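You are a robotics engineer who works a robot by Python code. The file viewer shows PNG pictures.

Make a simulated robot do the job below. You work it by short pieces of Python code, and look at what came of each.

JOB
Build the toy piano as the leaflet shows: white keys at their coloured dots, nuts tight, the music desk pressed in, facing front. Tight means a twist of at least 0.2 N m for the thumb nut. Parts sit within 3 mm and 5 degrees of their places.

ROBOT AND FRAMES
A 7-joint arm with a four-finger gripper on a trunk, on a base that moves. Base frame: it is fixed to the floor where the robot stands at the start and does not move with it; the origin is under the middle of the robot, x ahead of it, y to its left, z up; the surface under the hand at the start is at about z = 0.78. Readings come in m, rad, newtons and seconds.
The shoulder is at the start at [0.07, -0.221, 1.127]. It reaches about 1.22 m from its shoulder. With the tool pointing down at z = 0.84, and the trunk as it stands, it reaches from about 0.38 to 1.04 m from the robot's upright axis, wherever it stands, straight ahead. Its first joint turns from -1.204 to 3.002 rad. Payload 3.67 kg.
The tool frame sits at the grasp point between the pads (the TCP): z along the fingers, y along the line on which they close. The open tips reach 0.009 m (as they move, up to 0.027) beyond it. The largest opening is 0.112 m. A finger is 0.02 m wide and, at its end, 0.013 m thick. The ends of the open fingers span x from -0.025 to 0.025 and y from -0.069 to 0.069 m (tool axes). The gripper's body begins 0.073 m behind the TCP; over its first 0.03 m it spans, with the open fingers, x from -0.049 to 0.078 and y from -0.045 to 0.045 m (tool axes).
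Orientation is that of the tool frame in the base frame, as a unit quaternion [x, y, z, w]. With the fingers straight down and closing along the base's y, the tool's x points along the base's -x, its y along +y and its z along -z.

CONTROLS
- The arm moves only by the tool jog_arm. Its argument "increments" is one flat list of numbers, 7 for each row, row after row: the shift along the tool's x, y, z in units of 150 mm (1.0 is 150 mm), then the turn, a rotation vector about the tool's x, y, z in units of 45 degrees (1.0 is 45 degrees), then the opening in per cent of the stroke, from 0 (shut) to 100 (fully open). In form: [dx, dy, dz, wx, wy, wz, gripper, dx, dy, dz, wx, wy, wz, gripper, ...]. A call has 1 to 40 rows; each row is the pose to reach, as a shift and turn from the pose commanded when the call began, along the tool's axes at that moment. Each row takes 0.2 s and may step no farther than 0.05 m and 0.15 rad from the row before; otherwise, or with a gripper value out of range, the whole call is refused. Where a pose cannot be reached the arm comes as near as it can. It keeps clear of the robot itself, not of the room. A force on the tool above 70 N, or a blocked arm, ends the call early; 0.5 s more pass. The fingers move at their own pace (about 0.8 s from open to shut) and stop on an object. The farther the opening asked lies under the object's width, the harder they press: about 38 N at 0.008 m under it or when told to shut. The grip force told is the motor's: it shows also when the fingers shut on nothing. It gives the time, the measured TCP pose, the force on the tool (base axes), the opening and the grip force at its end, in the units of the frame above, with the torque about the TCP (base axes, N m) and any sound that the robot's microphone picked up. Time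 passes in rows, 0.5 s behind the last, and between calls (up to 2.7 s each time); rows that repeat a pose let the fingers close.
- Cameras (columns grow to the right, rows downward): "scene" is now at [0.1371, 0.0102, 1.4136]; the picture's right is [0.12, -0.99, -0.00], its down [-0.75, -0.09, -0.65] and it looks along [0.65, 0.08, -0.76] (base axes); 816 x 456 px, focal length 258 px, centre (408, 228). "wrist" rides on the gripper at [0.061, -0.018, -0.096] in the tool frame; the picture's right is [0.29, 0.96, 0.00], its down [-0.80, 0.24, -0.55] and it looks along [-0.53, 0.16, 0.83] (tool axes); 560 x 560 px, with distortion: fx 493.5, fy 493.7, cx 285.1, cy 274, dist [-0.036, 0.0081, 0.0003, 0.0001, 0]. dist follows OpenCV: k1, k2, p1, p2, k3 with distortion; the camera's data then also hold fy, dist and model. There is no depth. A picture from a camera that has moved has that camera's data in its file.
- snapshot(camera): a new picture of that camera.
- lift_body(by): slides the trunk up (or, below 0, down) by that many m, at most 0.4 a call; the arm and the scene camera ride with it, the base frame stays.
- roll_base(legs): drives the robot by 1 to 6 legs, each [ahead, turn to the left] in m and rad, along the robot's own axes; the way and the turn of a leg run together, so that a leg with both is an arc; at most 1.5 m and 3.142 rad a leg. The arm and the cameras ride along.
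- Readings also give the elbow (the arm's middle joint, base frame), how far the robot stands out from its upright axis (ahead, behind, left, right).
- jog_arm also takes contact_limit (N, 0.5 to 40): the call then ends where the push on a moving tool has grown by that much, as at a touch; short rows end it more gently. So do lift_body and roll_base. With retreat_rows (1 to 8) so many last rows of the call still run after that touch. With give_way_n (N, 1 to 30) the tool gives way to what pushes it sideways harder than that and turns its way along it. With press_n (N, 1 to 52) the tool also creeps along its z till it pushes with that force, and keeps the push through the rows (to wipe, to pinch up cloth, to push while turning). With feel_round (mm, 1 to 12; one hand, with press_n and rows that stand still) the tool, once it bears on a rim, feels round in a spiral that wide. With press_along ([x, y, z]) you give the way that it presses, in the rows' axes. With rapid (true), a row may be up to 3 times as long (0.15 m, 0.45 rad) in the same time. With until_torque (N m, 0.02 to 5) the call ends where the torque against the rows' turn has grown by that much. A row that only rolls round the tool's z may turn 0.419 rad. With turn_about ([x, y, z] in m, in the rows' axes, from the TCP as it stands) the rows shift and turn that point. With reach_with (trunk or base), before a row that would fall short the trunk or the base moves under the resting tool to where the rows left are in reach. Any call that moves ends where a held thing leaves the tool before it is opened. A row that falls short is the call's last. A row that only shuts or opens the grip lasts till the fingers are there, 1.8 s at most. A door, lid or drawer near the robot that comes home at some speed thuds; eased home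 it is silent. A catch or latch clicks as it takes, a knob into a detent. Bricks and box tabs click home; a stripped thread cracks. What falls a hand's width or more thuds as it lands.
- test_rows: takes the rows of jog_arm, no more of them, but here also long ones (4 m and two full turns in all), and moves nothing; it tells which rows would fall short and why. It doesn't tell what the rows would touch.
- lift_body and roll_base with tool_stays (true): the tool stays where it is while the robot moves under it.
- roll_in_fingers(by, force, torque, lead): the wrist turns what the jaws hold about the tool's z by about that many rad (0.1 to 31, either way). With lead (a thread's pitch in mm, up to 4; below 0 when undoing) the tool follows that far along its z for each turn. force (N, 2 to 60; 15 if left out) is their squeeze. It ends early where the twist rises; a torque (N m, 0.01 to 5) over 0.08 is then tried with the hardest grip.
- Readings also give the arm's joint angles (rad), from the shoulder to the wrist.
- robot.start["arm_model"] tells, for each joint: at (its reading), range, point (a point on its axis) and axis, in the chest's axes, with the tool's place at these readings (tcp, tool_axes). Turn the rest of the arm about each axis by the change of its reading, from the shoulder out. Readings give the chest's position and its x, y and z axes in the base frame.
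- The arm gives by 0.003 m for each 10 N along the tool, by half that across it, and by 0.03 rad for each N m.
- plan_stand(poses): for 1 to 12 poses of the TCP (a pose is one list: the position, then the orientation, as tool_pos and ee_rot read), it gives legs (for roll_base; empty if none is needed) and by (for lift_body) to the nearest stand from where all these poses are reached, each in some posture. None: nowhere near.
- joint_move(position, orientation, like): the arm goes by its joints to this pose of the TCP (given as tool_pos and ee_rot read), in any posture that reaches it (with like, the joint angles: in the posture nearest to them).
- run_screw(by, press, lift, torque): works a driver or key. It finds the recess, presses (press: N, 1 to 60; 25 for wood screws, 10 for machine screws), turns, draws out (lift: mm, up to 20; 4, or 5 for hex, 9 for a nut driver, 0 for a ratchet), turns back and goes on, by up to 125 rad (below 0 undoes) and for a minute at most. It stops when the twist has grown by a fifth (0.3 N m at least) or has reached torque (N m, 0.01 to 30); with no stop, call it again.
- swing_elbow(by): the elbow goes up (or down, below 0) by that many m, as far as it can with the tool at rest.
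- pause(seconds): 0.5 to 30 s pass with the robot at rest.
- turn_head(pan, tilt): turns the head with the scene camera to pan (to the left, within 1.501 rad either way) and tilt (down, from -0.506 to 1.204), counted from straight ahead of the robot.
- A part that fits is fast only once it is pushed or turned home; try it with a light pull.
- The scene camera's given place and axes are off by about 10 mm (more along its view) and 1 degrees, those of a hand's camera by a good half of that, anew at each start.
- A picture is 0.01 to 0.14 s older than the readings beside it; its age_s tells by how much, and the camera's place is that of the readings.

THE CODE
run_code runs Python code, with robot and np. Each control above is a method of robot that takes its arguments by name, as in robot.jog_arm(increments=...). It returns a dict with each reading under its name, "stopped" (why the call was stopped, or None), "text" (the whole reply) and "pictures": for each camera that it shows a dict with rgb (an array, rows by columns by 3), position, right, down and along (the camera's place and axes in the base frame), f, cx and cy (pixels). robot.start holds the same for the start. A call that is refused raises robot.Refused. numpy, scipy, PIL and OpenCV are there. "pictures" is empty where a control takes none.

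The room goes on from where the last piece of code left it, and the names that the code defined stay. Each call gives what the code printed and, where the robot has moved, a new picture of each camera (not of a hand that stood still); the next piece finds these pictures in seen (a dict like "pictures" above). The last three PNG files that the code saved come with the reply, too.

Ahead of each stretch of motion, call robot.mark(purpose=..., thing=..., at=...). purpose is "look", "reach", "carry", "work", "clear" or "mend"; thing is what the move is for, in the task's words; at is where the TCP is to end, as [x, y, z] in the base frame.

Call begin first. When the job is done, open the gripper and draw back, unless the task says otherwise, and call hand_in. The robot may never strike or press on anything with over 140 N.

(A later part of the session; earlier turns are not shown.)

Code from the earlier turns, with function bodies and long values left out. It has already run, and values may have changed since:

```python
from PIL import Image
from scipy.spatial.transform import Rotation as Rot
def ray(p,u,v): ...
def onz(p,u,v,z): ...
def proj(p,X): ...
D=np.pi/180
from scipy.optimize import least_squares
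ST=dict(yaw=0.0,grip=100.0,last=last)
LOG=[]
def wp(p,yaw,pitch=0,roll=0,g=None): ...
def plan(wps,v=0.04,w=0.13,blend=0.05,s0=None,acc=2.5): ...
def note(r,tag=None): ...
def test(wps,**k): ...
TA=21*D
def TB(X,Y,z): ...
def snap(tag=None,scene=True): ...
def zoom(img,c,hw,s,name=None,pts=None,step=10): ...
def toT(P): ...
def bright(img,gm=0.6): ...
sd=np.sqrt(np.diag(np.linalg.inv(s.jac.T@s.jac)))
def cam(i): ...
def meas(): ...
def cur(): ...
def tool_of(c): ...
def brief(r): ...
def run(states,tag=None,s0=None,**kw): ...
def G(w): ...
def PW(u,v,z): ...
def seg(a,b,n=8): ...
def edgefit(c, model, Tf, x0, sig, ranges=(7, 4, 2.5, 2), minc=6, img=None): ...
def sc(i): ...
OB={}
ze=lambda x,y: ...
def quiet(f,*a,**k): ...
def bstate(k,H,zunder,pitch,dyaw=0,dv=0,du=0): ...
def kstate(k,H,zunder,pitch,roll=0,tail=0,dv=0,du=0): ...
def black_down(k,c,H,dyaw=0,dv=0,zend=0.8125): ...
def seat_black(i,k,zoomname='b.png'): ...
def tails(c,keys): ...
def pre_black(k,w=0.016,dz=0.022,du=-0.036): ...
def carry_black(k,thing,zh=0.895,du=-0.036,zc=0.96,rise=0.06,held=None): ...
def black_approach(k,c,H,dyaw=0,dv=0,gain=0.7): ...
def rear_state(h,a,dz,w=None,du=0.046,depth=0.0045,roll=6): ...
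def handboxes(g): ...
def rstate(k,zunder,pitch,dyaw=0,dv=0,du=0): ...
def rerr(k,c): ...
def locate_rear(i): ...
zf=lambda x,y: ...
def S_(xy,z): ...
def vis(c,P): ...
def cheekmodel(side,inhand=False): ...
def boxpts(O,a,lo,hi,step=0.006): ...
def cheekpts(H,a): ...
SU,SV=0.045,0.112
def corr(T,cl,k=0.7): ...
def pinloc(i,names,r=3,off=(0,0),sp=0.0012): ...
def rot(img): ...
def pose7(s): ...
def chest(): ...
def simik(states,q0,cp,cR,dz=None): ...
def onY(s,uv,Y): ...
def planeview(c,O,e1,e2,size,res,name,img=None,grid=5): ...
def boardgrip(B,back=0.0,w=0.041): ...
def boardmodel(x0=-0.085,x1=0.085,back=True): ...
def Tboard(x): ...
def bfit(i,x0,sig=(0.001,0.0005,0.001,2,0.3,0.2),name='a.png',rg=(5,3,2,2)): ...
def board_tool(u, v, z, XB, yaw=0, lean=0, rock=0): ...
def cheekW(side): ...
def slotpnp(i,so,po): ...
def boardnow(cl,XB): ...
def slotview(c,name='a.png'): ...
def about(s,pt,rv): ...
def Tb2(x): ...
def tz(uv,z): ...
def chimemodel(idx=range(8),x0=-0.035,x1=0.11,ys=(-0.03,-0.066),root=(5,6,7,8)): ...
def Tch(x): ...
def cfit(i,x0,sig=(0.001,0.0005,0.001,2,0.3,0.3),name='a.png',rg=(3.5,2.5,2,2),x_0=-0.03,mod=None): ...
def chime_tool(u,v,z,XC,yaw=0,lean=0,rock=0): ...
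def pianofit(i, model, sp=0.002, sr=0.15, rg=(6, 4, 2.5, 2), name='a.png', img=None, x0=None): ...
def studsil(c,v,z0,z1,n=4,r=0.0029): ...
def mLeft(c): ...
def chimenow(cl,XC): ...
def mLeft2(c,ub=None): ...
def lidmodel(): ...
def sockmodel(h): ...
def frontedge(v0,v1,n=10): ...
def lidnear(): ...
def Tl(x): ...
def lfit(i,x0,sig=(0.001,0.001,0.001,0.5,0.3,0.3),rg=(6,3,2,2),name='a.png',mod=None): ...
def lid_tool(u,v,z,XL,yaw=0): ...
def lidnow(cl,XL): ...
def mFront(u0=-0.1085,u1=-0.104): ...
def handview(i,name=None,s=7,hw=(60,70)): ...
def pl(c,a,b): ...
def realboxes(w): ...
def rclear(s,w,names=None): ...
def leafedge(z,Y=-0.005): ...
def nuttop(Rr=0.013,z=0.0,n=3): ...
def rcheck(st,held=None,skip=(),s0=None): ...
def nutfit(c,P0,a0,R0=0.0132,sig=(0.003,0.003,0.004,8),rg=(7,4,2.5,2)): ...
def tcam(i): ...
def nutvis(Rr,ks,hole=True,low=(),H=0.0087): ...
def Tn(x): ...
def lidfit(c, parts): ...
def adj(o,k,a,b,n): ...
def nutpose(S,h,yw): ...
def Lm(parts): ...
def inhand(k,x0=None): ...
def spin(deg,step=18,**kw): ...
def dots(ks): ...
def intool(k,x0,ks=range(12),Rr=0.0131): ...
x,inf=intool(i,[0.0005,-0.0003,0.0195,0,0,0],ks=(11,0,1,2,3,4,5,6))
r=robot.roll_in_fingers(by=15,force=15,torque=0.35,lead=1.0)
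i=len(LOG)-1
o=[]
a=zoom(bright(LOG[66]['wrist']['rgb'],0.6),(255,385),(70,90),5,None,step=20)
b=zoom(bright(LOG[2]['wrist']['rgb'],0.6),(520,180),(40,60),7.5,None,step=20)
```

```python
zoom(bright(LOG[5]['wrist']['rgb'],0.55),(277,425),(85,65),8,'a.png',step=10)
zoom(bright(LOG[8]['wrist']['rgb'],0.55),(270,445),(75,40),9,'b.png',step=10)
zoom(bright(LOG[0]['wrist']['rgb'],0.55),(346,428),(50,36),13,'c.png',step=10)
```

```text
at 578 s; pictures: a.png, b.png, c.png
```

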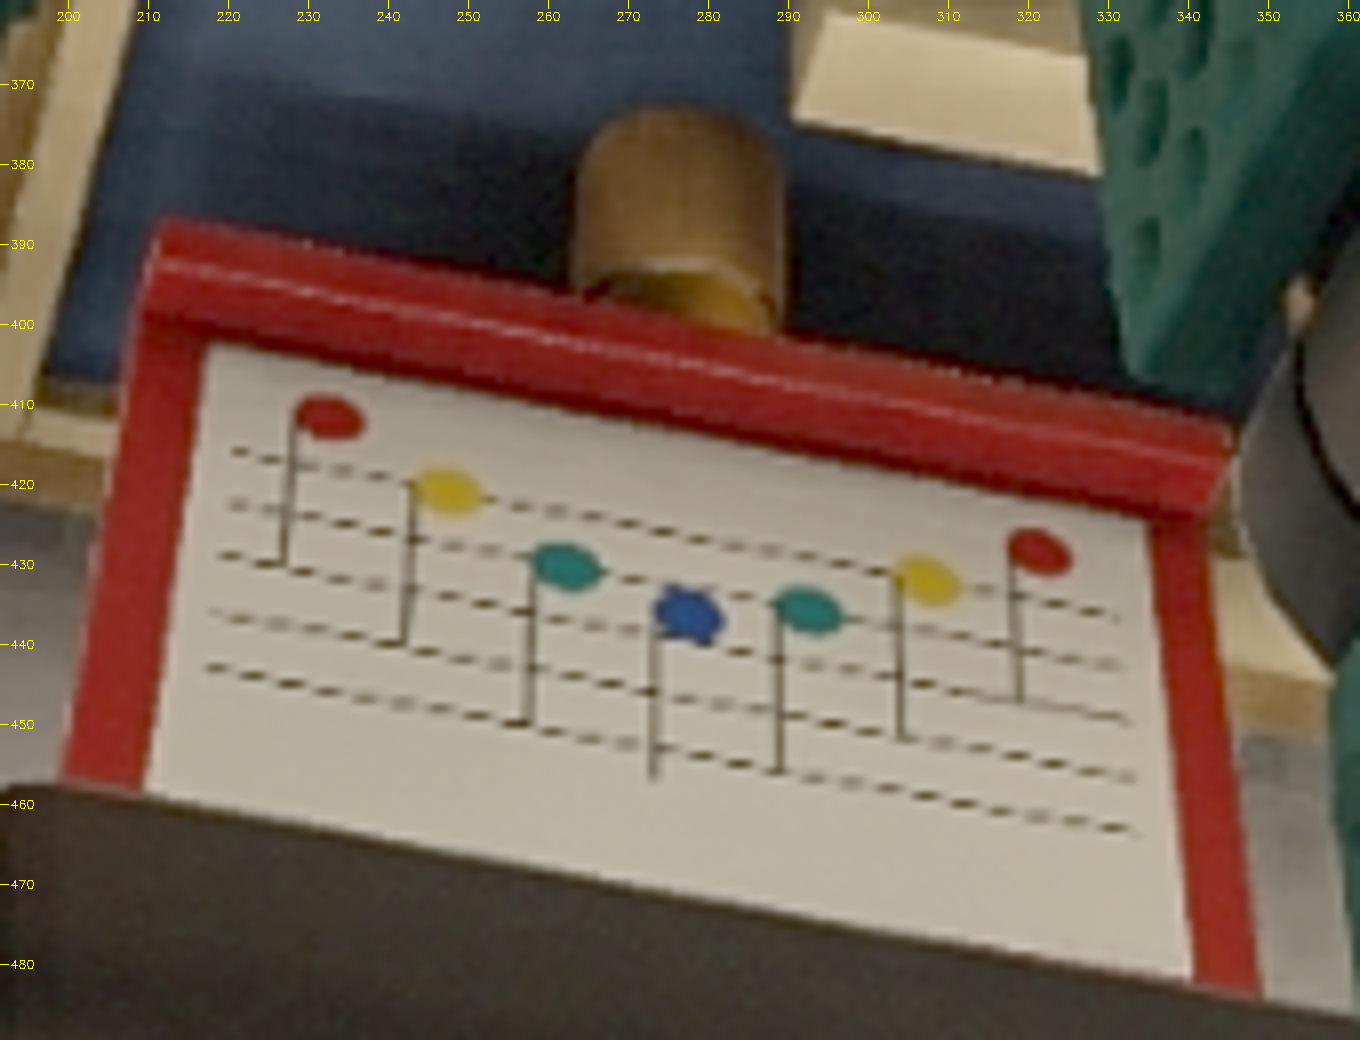

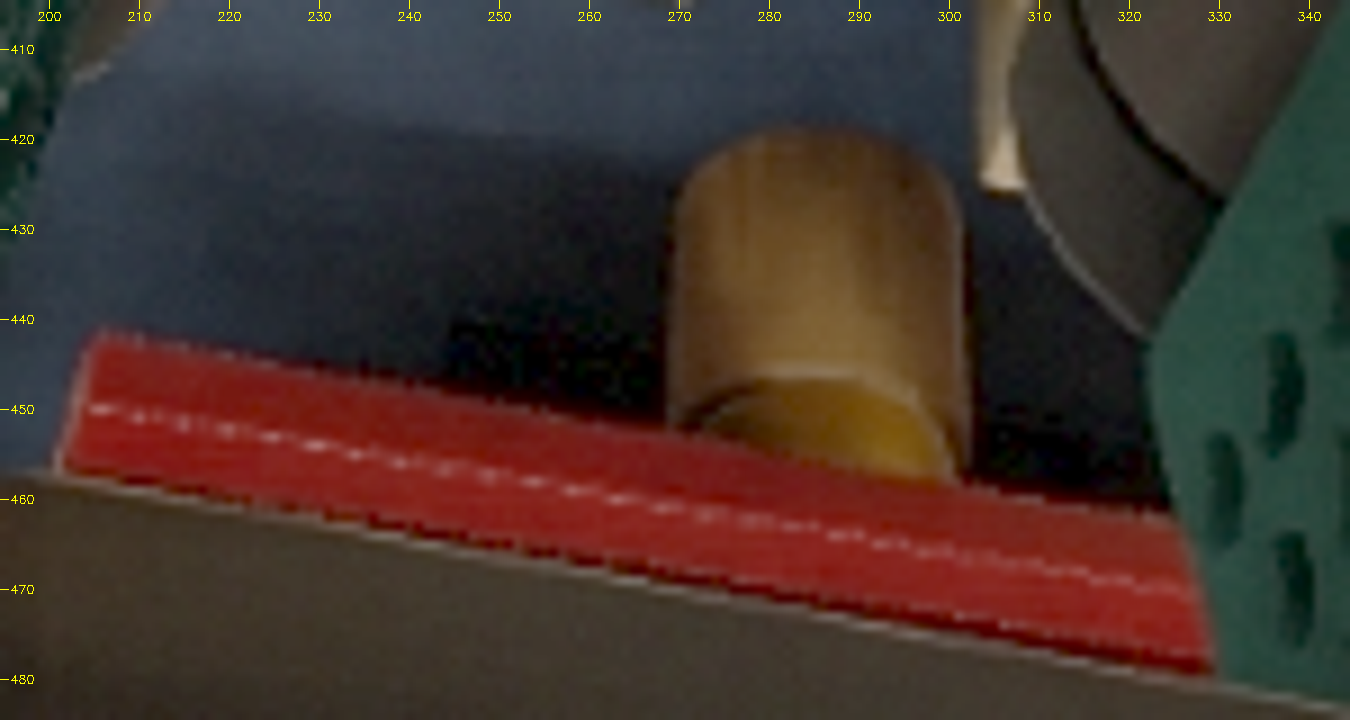

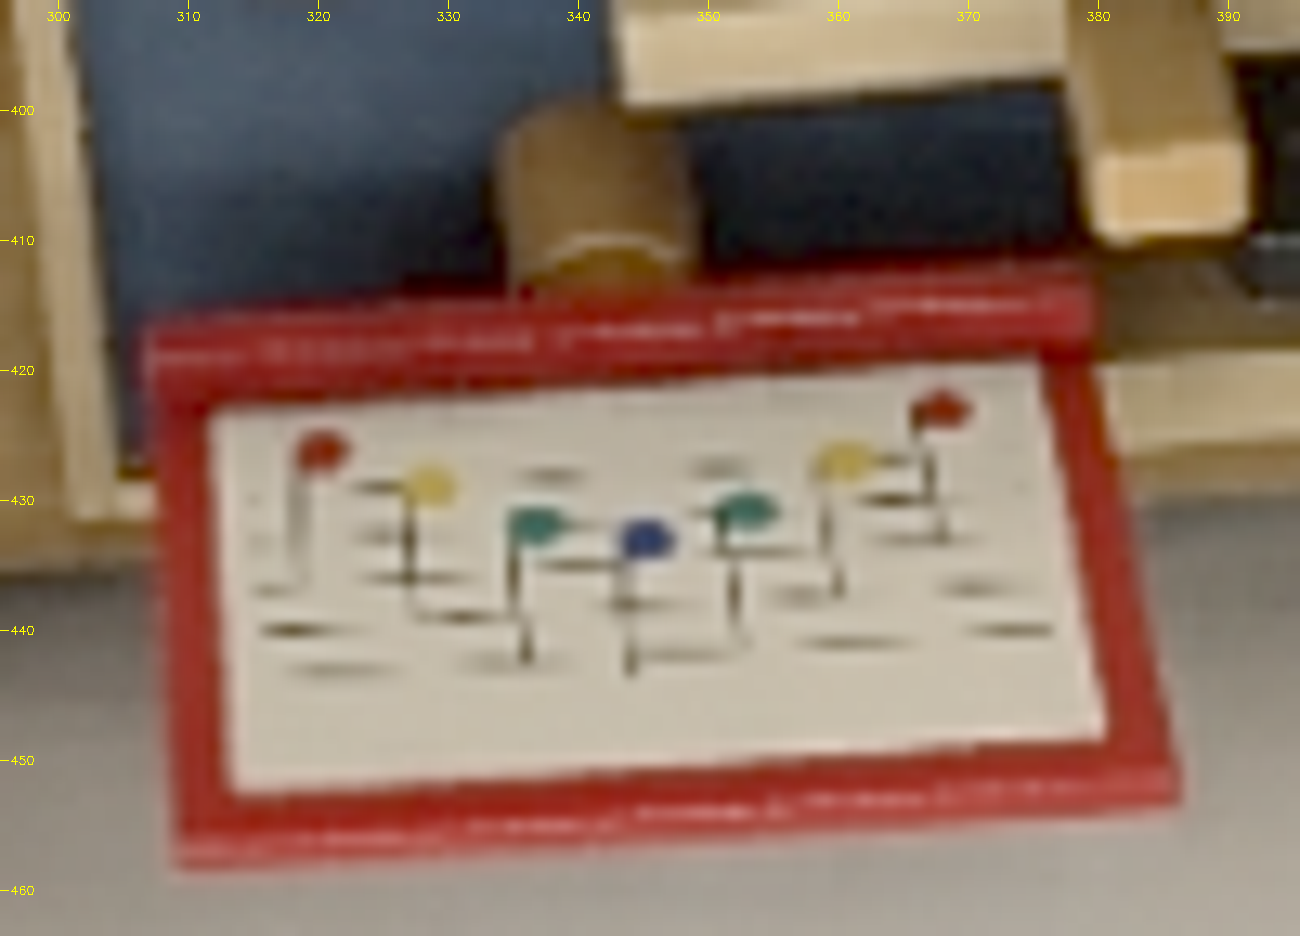

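```python
zoom(bright(LOG[122]['wrist']['rgb'],0.55),(420,38),(70,38),10,'a.png',step=10)
zoom(bright(LOG[66]['wrist']['rgb'],0.5),(262,375),(42,72),9,'b.png',step=10)
# desk frame: a toward the back, b to the left, z up; origin: middle of the board's bottom
def dpts(q):
    W,H,t,L,h=q[:5]
    return dict(lbR=[-t/2-L,-W,0],ltR=[-t/2-L,-W,h],lkR=[-t/2,-W,h],lbL=[-t/2-L,W,0],ltL=[-t/2-L,W,h],lkL=[-t/2,W,h],tfR=[-t/2,-W,H],tbR=[t/2,-W,H],tfL=[-t/2,W,H],tbL=[t/2,W,H],bfL=[-t/2,W,0],bbL=[t/2,W,0])
obsD={5:dict(lbR=(211.7,387.3),ltR=(210.3,392),lkR=(208.5,398.5),lbL=(345.3,412.7),ltL=(345.5,417.8),lkL=(342,424)),
0:dict(tfR=(309,457),tbR=(309.3,458.8),tfL=(386,451.3),tbL=(386.5,453.3),lbR=(306.7,416.7),lbL=(379.3,411.3)),
2:dict(lbR=(505,163.7),tfR=(503.7,219.5),tbR=(504,222.3)),8:dict(lbR=(205,441.3),ltR=(203,449.5)),
66:dict(tfL=(264.5,427.5),tbL=(279,429.5),bfL=(268,311.3),bbL=(280.5,313.3),ltL=(251,315.5),lkL=(266.5,317.5),lbL=(252,308)),
122:dict(tfR=(474.5,67.5),tbR=(482.5,47),ltR=(414,57.5))}
ks=list(obsD)
def DT(y): return (Rot.from_euler('z',TA+y[3]*D)*Rot.from_rotvec([y[4]*D,y[5]*D,0])).as_matrix(),TB(*y[:3])
def cupres(c,R_,t_,q,off,base,top,uL,uR,vS):
    ca,cb,cr,ct=q[5:9];C=t_+R_@np.array([ca,cb,0])+off;d=c['position']-C;d[2]=0;d/=np.linalg.norm(d);n=np.array([-d[1],d[0],0])
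    Pb=np.r_[C[:2],0.788+off[2]]+d*cr;Pt=C+[0,0,ct]+d*cr
    sl=sorted(proj(c,[C+[0,0,ct-0.004]+n*cr,C+[0,0,ct-0.004]-n*cr])[:,0])
    return [proj(c,Pb)[0][1]-base,proj(c,Pt)[0][1]-top,sl[0]-uL,sl[1]-uR]
def resD(x):
    q=x[:9];y0=x[9:15];y1=x[15:21];of=x[21:].reshape(-1,3);P=dpts(q);e=[]
    for j,k in enumerate(ks):
        R_,t_=DT(y0 if k<20 else y1);c=CAMS[k]
        for n,uv in obsD[k].items(): e+=list((proj(c,R_@P[n]+t_+of[j])[0]-uv)/0.5)
        if k==5: e+=list(np.array(cupres(c,R_,t_,q,of[j],372.7,391.8,263.2,290))/0.4)
        if k==8: e+=list(np.array(cupres(c,R_,t_,q,of[j],418.7,445,268.7,302.3))/0.4)
    return np.r_[e,of.ravel()/0.001,y0[4:]/1.0,y1[4:]/1.0,(y0[2]-y1[2])/0.0003]
CAMS={k:cam(k) for k in ks}
x0=np.r_[0.045,0.055,0.005,0.006,0.004,0,0,0.0085,-0.005,0.972,0.07,0.812,0,0,0,0.962,0.071,0.812,0,0,0,np.zeros(3*len(ks))]
sD=least_squares(resD,x0,x_scale=np.r_[[0.001]*12,1,1,1,[0.001]*3,1,1,1,[0.001]*3*len(ks)]);x=sD.x;sd=np.sqrt(np.diag(np.linalg.inv(sD.jac.T@sD.jac)))
print('W H t L h ca cb cr ct',x[:9]*1000,sd[:9]*1000);print(x[9:15],x[15:21],sd[15:21]);print(np.abs(sD.fun).max(),np.round(x[21:].reshape(-1,3)*1000,1))
```

```text
Traceback (most recent call last):
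  File "code222", line 29, in <module>
    sD=least_squares(resD,x0,x_scale=np.r_[[0.001]*12,1,1,1,[0.001]*3,1,1,1,[0.001]*3*len(ks)]);x=sD.x;sd=np.sqrt(np.diag(np.linalg.inv(sD.jac.T@sD.jac)))
  File "code222", line 24, in resD
    if k==5: e+=list(np.array(cupres(c,R_,t_,q,of[j],372.7,391.8,263.2,290))/0.4)
                              ~~~~~~^^^^^^^^^^^^^^^^^^^^^^^^^^^^^^^^^^^^^^^
TypeError: cupres() missing 1 required positional argument: 'vS'
at 578 s; pictures: a.png, b.png
```

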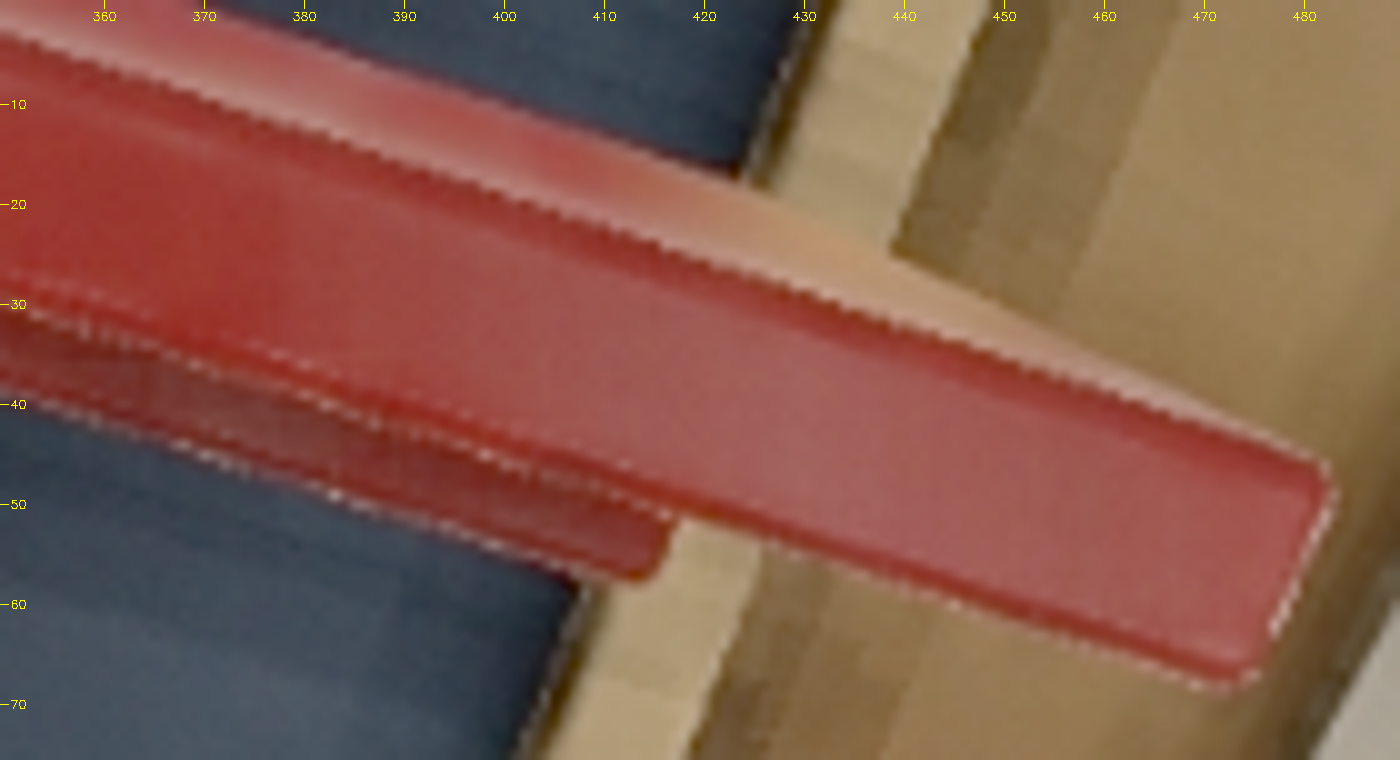

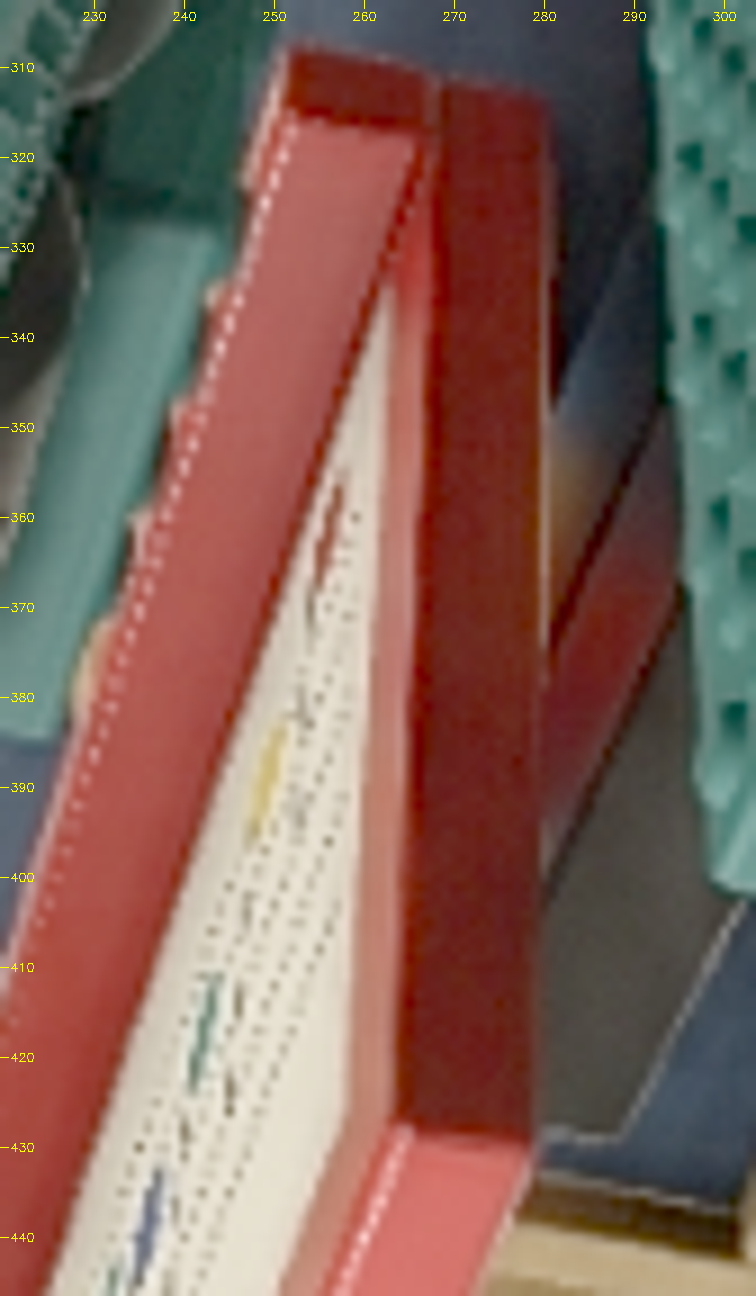

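```python
cupres.__defaults__=(0,)
obsD[66]=dict(tfL=(263.3,427.7),tbL=(279.3,429.7),bfL=(268,310.8),bbL=(280.5,313),ltL=(251,315.3),lkL=(267.3,317.5),lbL=(251.7,307.5))
obsD[122]=dict(tfR=(474.5,69.7),tbR=(484.3,46.5),ltR=(414.7,59))
sD=least_squares(resD,x0,x_scale=np.r_[[0.001]*12,1,1,1,[0.001]*3,1,1,1,[0.001]*3*len(ks)]);x=sD.x;sd=np.sqrt(np.diag(np.linalg.inv(sD.jac.T@sD.jac)))
print('W H t L h ca cb cr ct',x[:9]*1000,sd[:9]*1000);print(x[9:15],x[15:21],sd[15:21]);print(np.abs(sD.fun).max(),np.round(x[21:].reshape(-1,3)*1000,1))
XD=x.copy()
```

```text
W H t L h ca cb cr ct [44.6865 52.9022  4.7836  6.149   4.4238  0.4971  0.2819  9.1105 -6.8395] [0.2451 0.469  0.1122 0.1417 0.1909 1.4259 0.3933 0.1253 1.174 ]
[0.9655 0.0651 0.8123 1.9531 0.14   0.3178] [0.9639 0.0726 0.8123 2.3116 0.1405 0.3333] [0.0007 0.0009 0.0012 0.6857 0.3755 0.1598]
2.326279939201413 [[-0.2 -0.1  0.2]
 [-0.2 -0.1 -0.4]
 [ 0.2  0.1  0.3]
 [ 0.2  0.1  0. ]
 [ 0.6  0.3 -0.5]
 [-0.6 -0.3  0.5]]
at 578 s; pictures: none, as the robot has not moved
```

```python
YD=21+XD[18]-90;DC=TB(XD[15],XD[16],XD[17]+0.0535)
s=cur();up=s.copy();up[2]+=0.04
pre=DC+[0,0,0.045]+TB(-0.001,0,0)
W=[up,wp(TB(0.74,-0.03,0.965),-68,g=G(0.022)),wp(TB(0.87,0.085,0.945),YD),wp(pre,YD)]
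st=plan(W,blend=0.06);print(len(st),rcheck(st));test(W,blend=0.06)
def shelfd(o):
    out=[]
    for q,e,w,_ in o:
        P=np.linspace(e,w,40);rad=np.r_[[0.075]*6,np.linspace(0.06,0.045,34)]
        d=np.hypot(np.maximum(0.82-P[:,0],0),np.maximum(np.maximum(1.39-P[:,2],P[:,2]-1.41),0))-rad;out.append(d.min())
    return np.round(out,3)
o=simik(np.vstack([st,wp(DC,YD,g=20)]),ST['last']['joint angles'],*chest());print(shelfd(o))
for q in o[::3]+o[-2:]: print(q[0].round(2),q[1].round(3),q[2].round(3))
# shelf front edge, from the scene pictures at two trunk heights
print([(k,LOG[k]['scene']['position']) for k in(1,91,92,121,140)])
```

```text
13 {'studs': -0.0088, 'hammers': 0.0378, 'leaflet': 0.0241, 'wallB': 0.0256, 'desk': 0.014, 'cheekLp': 0.0151, 'board': 0.0181, 'chimeP': 0.0153, 'lid': 0.0069, 'leafE': 0.0292, 'nutLp': -0.0069}
13 every row is in reach
[0.14  0.14  0.125 0.108 0.09  0.074 0.059 0.046 0.038 0.034 0.036 0.039 0.039 0.053]
[ 2.1   0.56  0.41  2.13  1.57  0.62 -0.1 ] [ 0.597 -0.414  1.526] [ 0.668 -0.137  1.139]
[ 2.1   0.48  0.53  2.02  1.77  0.71 -0.23] [ 0.608 -0.372  1.539] [ 0.714 -0.069  1.181]
[ 1.98  0.36  0.67  1.75  1.93  0.81 -0.38] [ 0.642 -0.302  1.5  ] [0.797 0.02  1.178]
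[ 1.83  0.25  0.76  1.39  2.04  0.92 -0.58] [ 0.668 -0.241  1.433] [0.897 0.079 1.156]
[ 1.72  0.22  0.8   1.16  2.08  0.99 -0.73] [ 0.676 -0.222  1.382] [0.963 0.073 1.132]
[ 1.72  0.22  0.8   1.16  2.08  0.99 -0.73] [ 0.676 -0.222  1.382] [0.963 0.073 1.132]
[ 1.66  0.2   0.79  1.1   2.07  0.96 -0.75] [ 0.678 -0.212  1.35 ] [0.964 0.073 1.087]
[(1, array([0.182 , 0.0467, 1.4118])), (91, array([0.1824, 0.0462, 1.4116])), (92, array([0.1826, 0.046 , 1.6099])), (121, array([0.1825, 0.0463, 1.6135])), (140, array([0.1823, 0.0465, 1.6159]))]
at 578 s; pictures: scene, wrist
```

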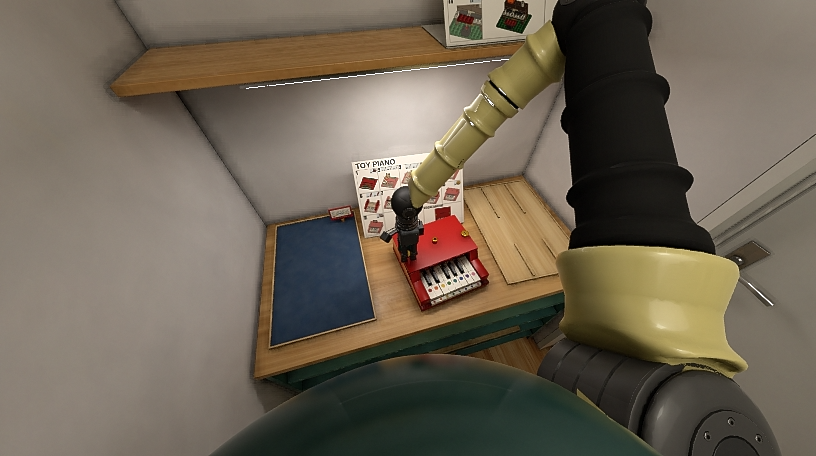

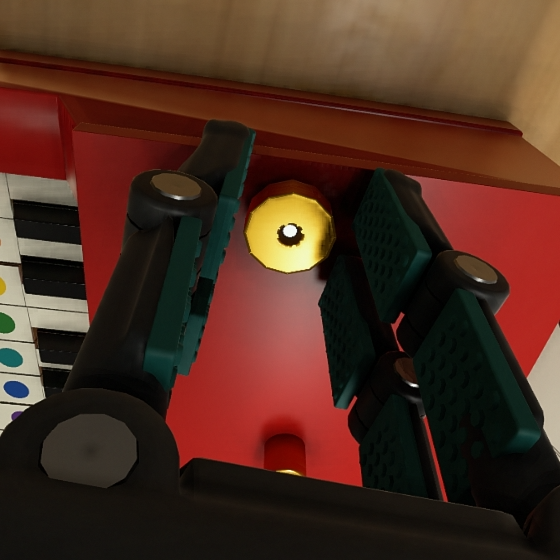

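```python
cs=sc(121)
def onX(c,u,v,X):
    o_,d=ray(c,u,v);o_=toT(o_);d=toT(d);return o_+d*(X-o_[0])/d[0]
for Xw in(1.03,1.045,1.06):
    b=onX(cs,300,35,Xw);f=toT(onz(cs,300,67.5,b[2]));print(Xw,b,f,onX(cs,300,75.5,f[0]),toT(onz(cs,480,42.5,b[2])))
print('wall corners',onX(cs,265,222,1.045),toT(onz(cs,300,216.5,0.785)),toT(onz(cs,500,180,0.785)))
zoom(cs['rgb'],(300,60),(200,50),3.5,'a.png',step=20)
```

```text
1.03 [1.03   0.0492 1.4179] [0.8036 0.0477 1.4179] [0.8036 0.0521 1.4037] [ 0.8618 -0.3672  1.4179]
1.045 [1.045  0.0503 1.4145] [0.8145 0.0489 1.4145] [0.8145 0.0533 1.4   ] [ 0.8738 -0.3735  1.4145]
1.06 [1.06   0.0515 1.411 ] [0.8255 0.05   1.411 ] [0.8255 0.0546 1.3963] [ 0.8857 -0.3798  1.411 ]
wall corners [1.045  0.3924 0.7773] [1.0325 0.2457 0.785 ] [ 1.0368 -0.702   0.785 ]
at 578 s; pictures: a.png
```

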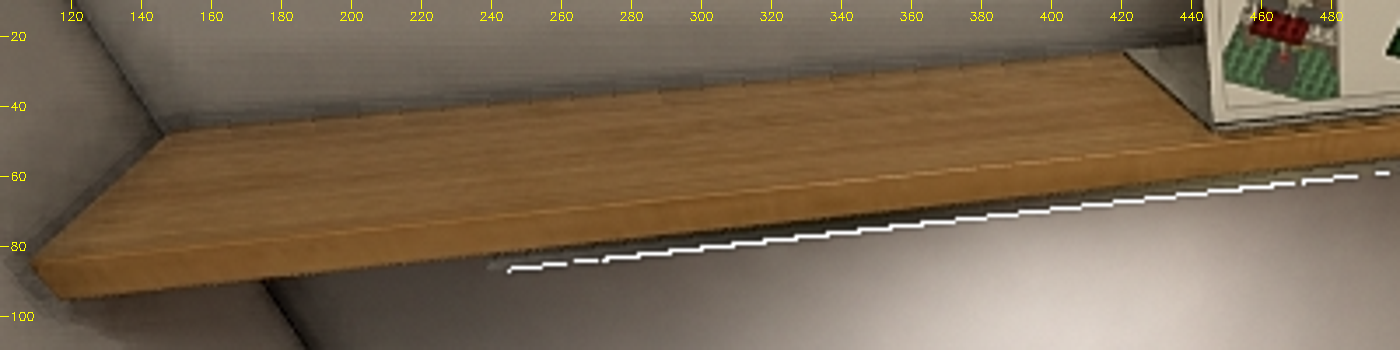

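```python
W=[up,wp(TB(0.735,-0.04,0.955),-68,g=G(0.022)),wp(TB(0.86,0.085,0.915),YD),wp(pre-[0,0,0.002],YD)]
st=plan(W,blend=0.06);print(len(st),rcheck(st,skip=('studs','nutLp')),rcheck(st[3:],s0=st[2]))
o=simik(st,ST['last']['joint angles'],*chest());print(shelfd(o))
robot.mark(purpose="reach",thing="music desk",at=list(DC))
r=run(st);snap('desk_hi');i=len(LOG)-1;c=cam(i)
R_,t_=DT(XD[15:21]);P=dpts(XD[:9])
zoom(bright(c['rgb'],0.6),(280,280),280,2.4,'a.png',pts=proj(c,[R_@p+t_ for p in P.values()]),step=20)
```

```text
13 {'hammers': 0.0378, 'leaflet': 0.0241, 'wallB': 0.0256, 'desk': 0.012, 'cheekLp': 0.0151, 'board': 0.0181, 'chimeP': 0.0153, 'lid': 0.0069, 'leafE': 0.0292} {'studs': 0.0331, 'hammers': 0.0802, 'leaflet': 0.0241, 'wallB': 0.0256, 'desk': 0.012, 'cheekLp': 0.0569, 'board': 0.0729, 'chimeP': 0.057, 'lid': 0.0488, 'leafE': 0.0292, 'nutLp': 0.0347}
[0.14  0.14  0.124 0.107 0.09  0.075 0.063 0.053 0.047 0.042 0.041 0.04  0.04 ]
t=580.6 pos=[0.8728 0.414  0.9084] ypr=[-66.74   0.32  -0.48] meas-cmd=[-0.2  1.1 -0.4][-0.05  0.32 -0.48] F=[-0.1, -0.9, 1.3] M=[-0.01, 0.02, 0.0] w=0.0224 gf=0.2 q=[1.705, 0.216, 0.817, 1.14, 2.059, 1.005, -0.733] elb=[0.7096, 0.038, 1.3754] chz=1.3311 stop=None
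snap 141 desk_hi
at 581 s; pictures: scene, wrist, a.png
```

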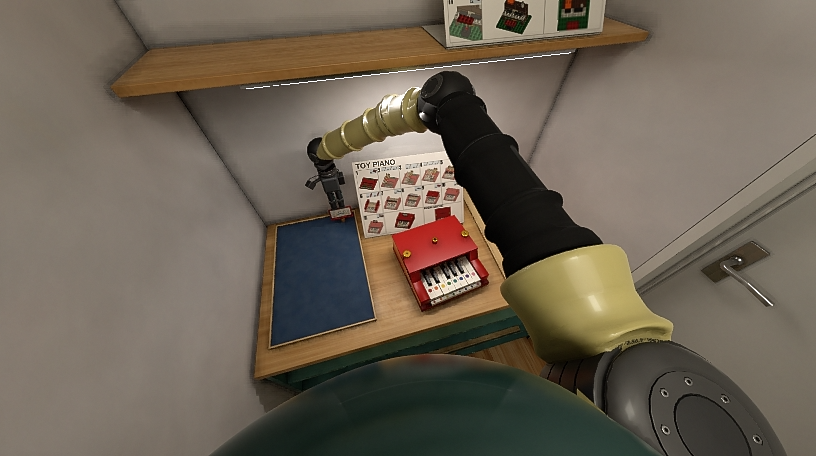

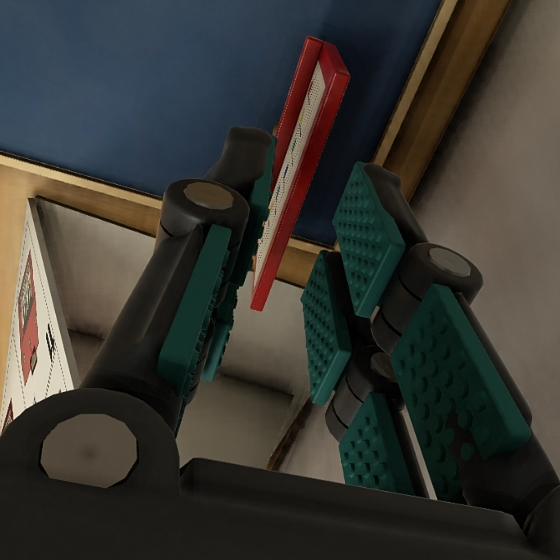

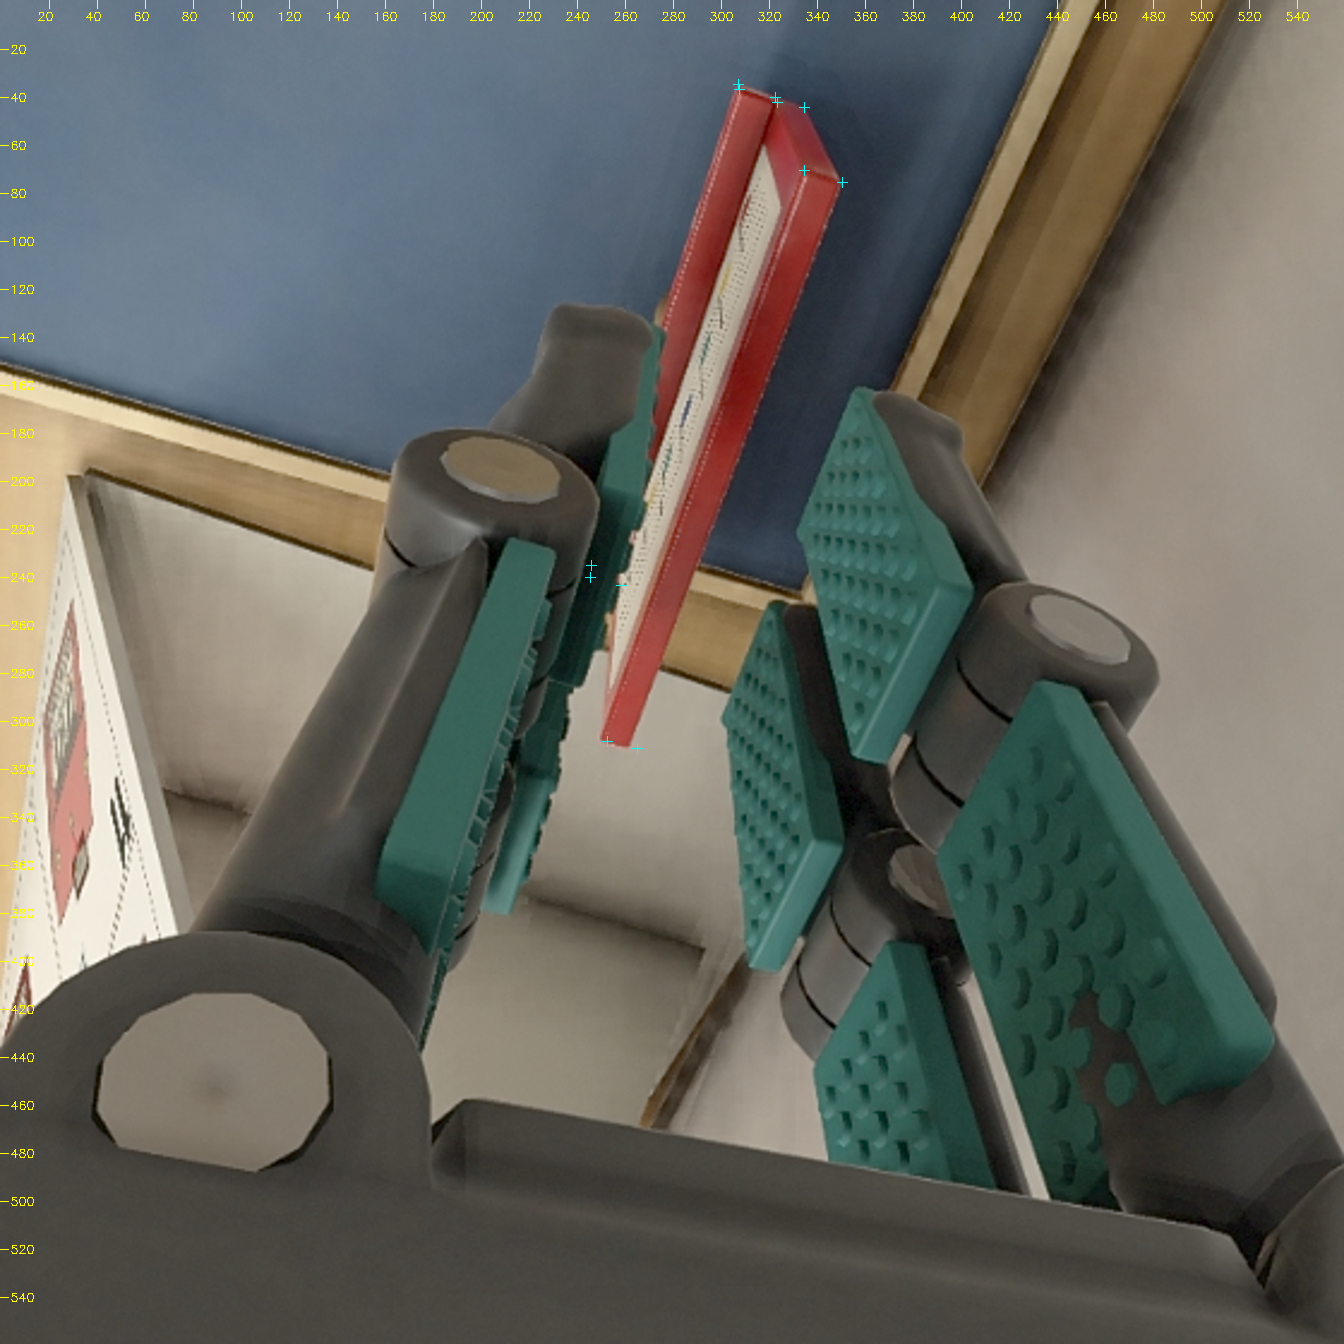

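```python
def dmodel(q,top=(-0.9,0.95),ledge=(0.1,0.95),right=True,vert=True):
    W,H,t,L,h=q[:5]
    m=seg([t/2,top[0]*W,H],[t/2,top[1]*W,H],16)+seg([-t/2,top[0]*W,H],[-t/2,top[1]*W,H],12)+seg([-t/2*0.6,W,H],[t/2*0.6,W,H],4)
    if right: m+=seg([-t/2*0.6,-W,H],[t/2*0.6,-W,H],4)
    if vert: m+=seg([t/2,W,0.1*H],[t/2,W,0.9*H],8)
    m+=seg([-t/2-L,ledge[0]*W,0],[-t/2-L,ledge[1]*W,0],10)+seg([-t/2-L*0.8,W,0],[t/2*0.7,W,0],6)
    return m
x,inf=edgefit(c,dmodel(XD),DT,XD[15:21],[0.002,0.002,0.0015,1.5,0.7,0.7],ranges=(5,3,2,2),minc=4);print(x,inf['n'],inf['N'],inf['med'],inf['bad'],inf['sd'])
zoom(bright(c['rgb'],0.6),(300,175),(70,150),4.5,'a.png',pts=inf['uv'],step=20)
DP=x.copy();R_,t_=DT(DP);top=t_+R_@[0,0,XD[1]];print(toT(top))
```

```text
[ 0.963   0.0726  0.8127  1.3807 -0.0866  0.5891] 59 60 0.1949970710032544 4 [0.0001 0.0001 0.0002 0.0667 0.0947 0.0777]
[0.9635 0.0727 0.8656]
at 581 s; pictures: a.png
```

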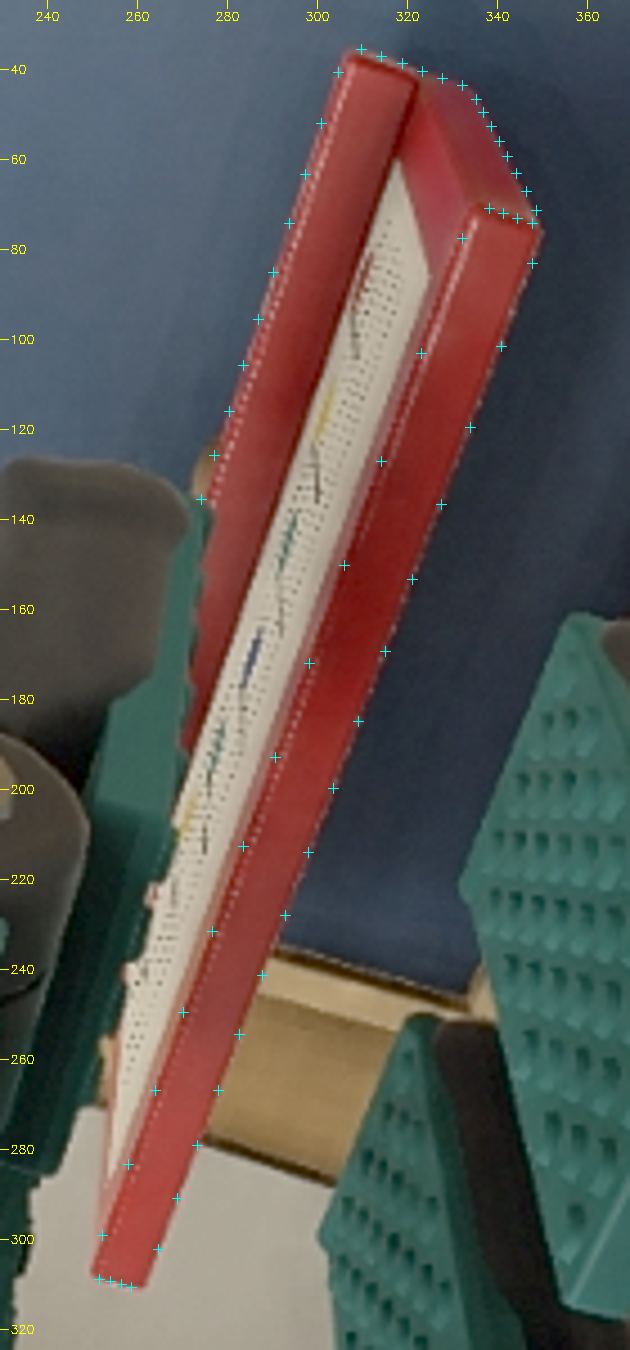

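```python
YD=21+1.4-90
T=wp(np.r_[top[:2],0.8640],YD,g=G(0.014));s=corr(T,c)
st=plan([s],v=0.014);print(len(st),rcheck(st,skip=('desk',)))
r=run(st);snap('desk_at');i=len(LOG)-1;c=cam(i)
x,inf=edgefit(c,dmodel(XD,top=(0.3,0.95),ledge=(0.6,0.95),right=False),DT,DP,[0.002,0.002,0.0015,0.7,0.4,0.4],ranges=(7,4,2,2),minc=4);print(x,inf['n'],inf['N'],inf['med'],inf['bad'])
R_,t_=DT(x);p,R=tool_of(c);print('top in tool',(t_+R_@[0,0,XD[1]]-p)@R*1000,'axes',np.round(R.T@R_,3))
zoom(bright(c['rgb'],0.6),(280,280),280,2.4,'a.png',pts=inf['uv'],step=20)
```

```text
delta [  1.8  -0.9 -44.5] [-0.65 -0.17  0.29]
6 {'leaflet': 0.0214, 'wallB': 0.0252, 'leafE': 0.0265}
t=582.3 pos=[0.8737 0.4127 0.8641] ypr=[-67.32  -0.1    0.35] meas-cmd=[-1.   0.7 -0.2][0.02 0.08 0.06] F=[0.8, -0.6, 0.6] M=[-0.01, 0.01, 0.0] w=0.0224 gf=0.0 q=[1.66, 0.201, 0.789, 1.108, 2.058, 0.953, -0.733] elb=[0.7088, 0.0428, 1.3491] chz=1.3281 stop=None
snap 142 desk_at
[ 0.963   0.0722  0.8153  1.3742 -0.5798 -0.0821] 56 56 0.09989198673913252 5
top in tool [ 0.9067 -0.3831 -4.494 ] axes [[-0.007  1.     0.012]
 [ 1.     0.007  0.004]
 [ 0.004  0.012 -1.   ]]
at 582 s; pictures: scene, wrist, a.png
```

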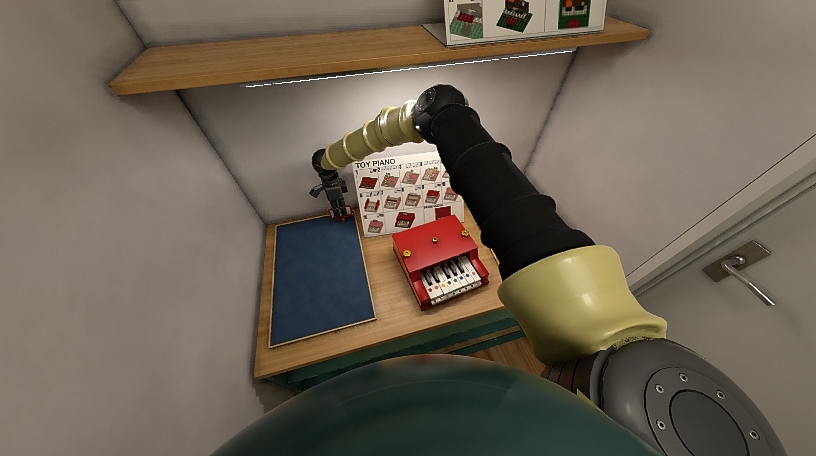

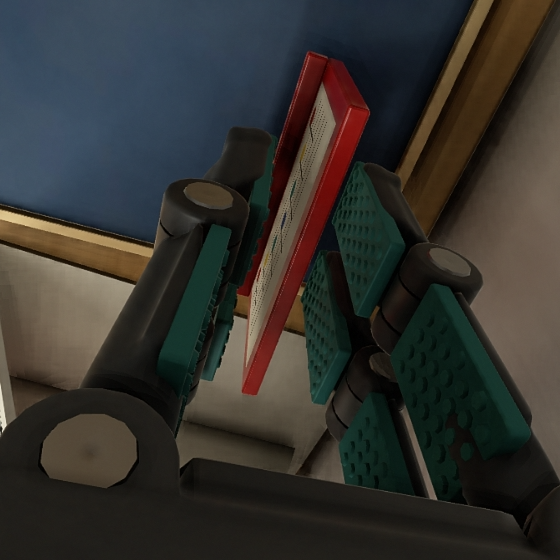

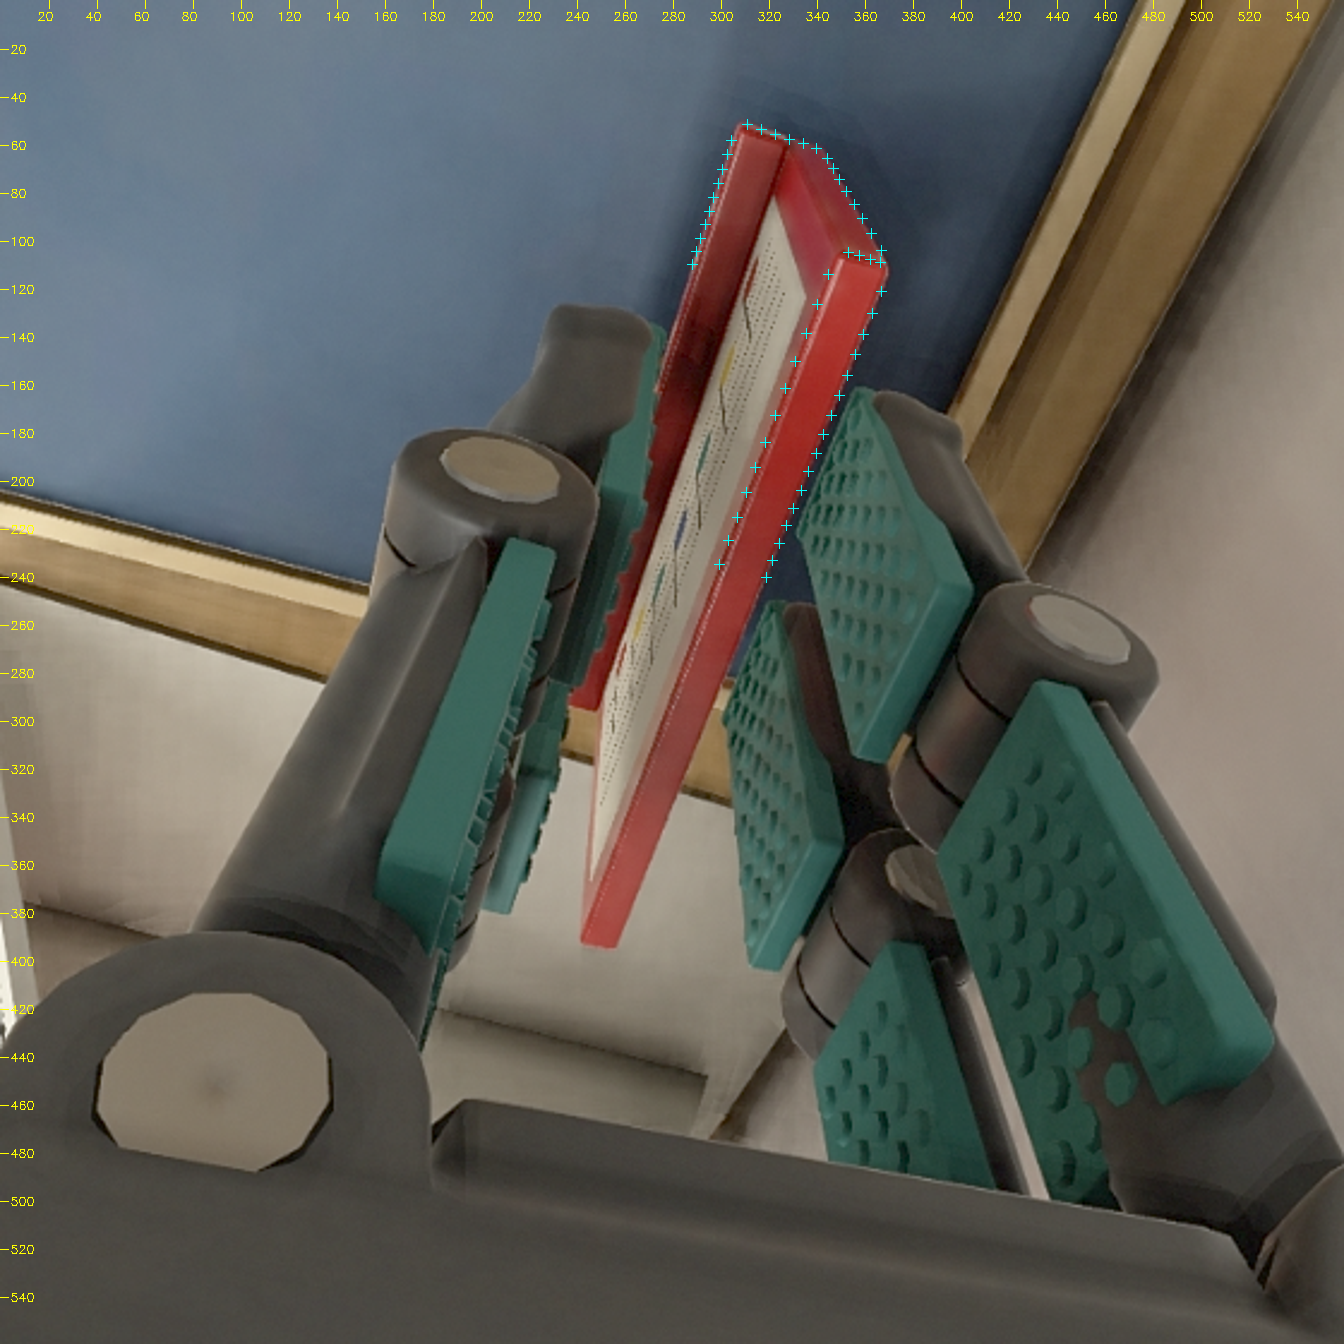

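```python
s=cur();s1=s.copy();s1[6]=G(0.009);s2=s.copy();s2[6]=0
r=run([s1,s2,s2]);snap('desk_grip')
hovD=PW(0.060,0.0005,0.985)
robot.mark(purpose="carry",thing="music desk",at=list(PW(0.060,0.0005,0.949)))
s=cur();s[2]+=0.030
r=run(plan([s],v=0.008),contact_limit=12);snap('desk_lift');i=len(LOG)-1
cs=sc(i);zoom(bright(cs['rgb'],0.7),proj(cs,TB(0.96,0.07,0.83))[0],25,20,'a.png')
```

```text
t=583.4 pos=[0.8746 0.4115 0.8636] ypr=[-67.32   0.06   0.32] meas-cmd=[-0.1 -0.5 -0.7][0.02 0.24 0.03] F=[1.3, 0.0, 0.7] M=[-0.05, -0.05, 0.0] w=0.005 gf=36.0 q=[1.66, 0.201, 0.789, 1.11, 2.056, 0.951, -0.73] elb=[0.7088, 0.0428, 1.3491] chz=1.3281 stop=None
   > mean force: [0.48, -0.12, -0.16]
snap 143 desk_grip
t=585.1 pos=[0.8749 0.4128 0.8933] ypr=[-67.32  -0.1    0.35] meas-cmd=[ 0.2  0.8 -1. ][0.02 0.08 0.06] F=[-0.5, 0.8, 0.1] M=[0.02, -0.01, 0.02] w=0.005 gf=36.5 q=[1.698, 0.215, 0.801, 1.141, 2.059, 0.976, -0.723] elb=[0.7117, 0.0364, 1.3683] chz=1.3281 stop=None
snap 144 desk_lift
at 585 s; pictures: scene, wrist, a.png
```

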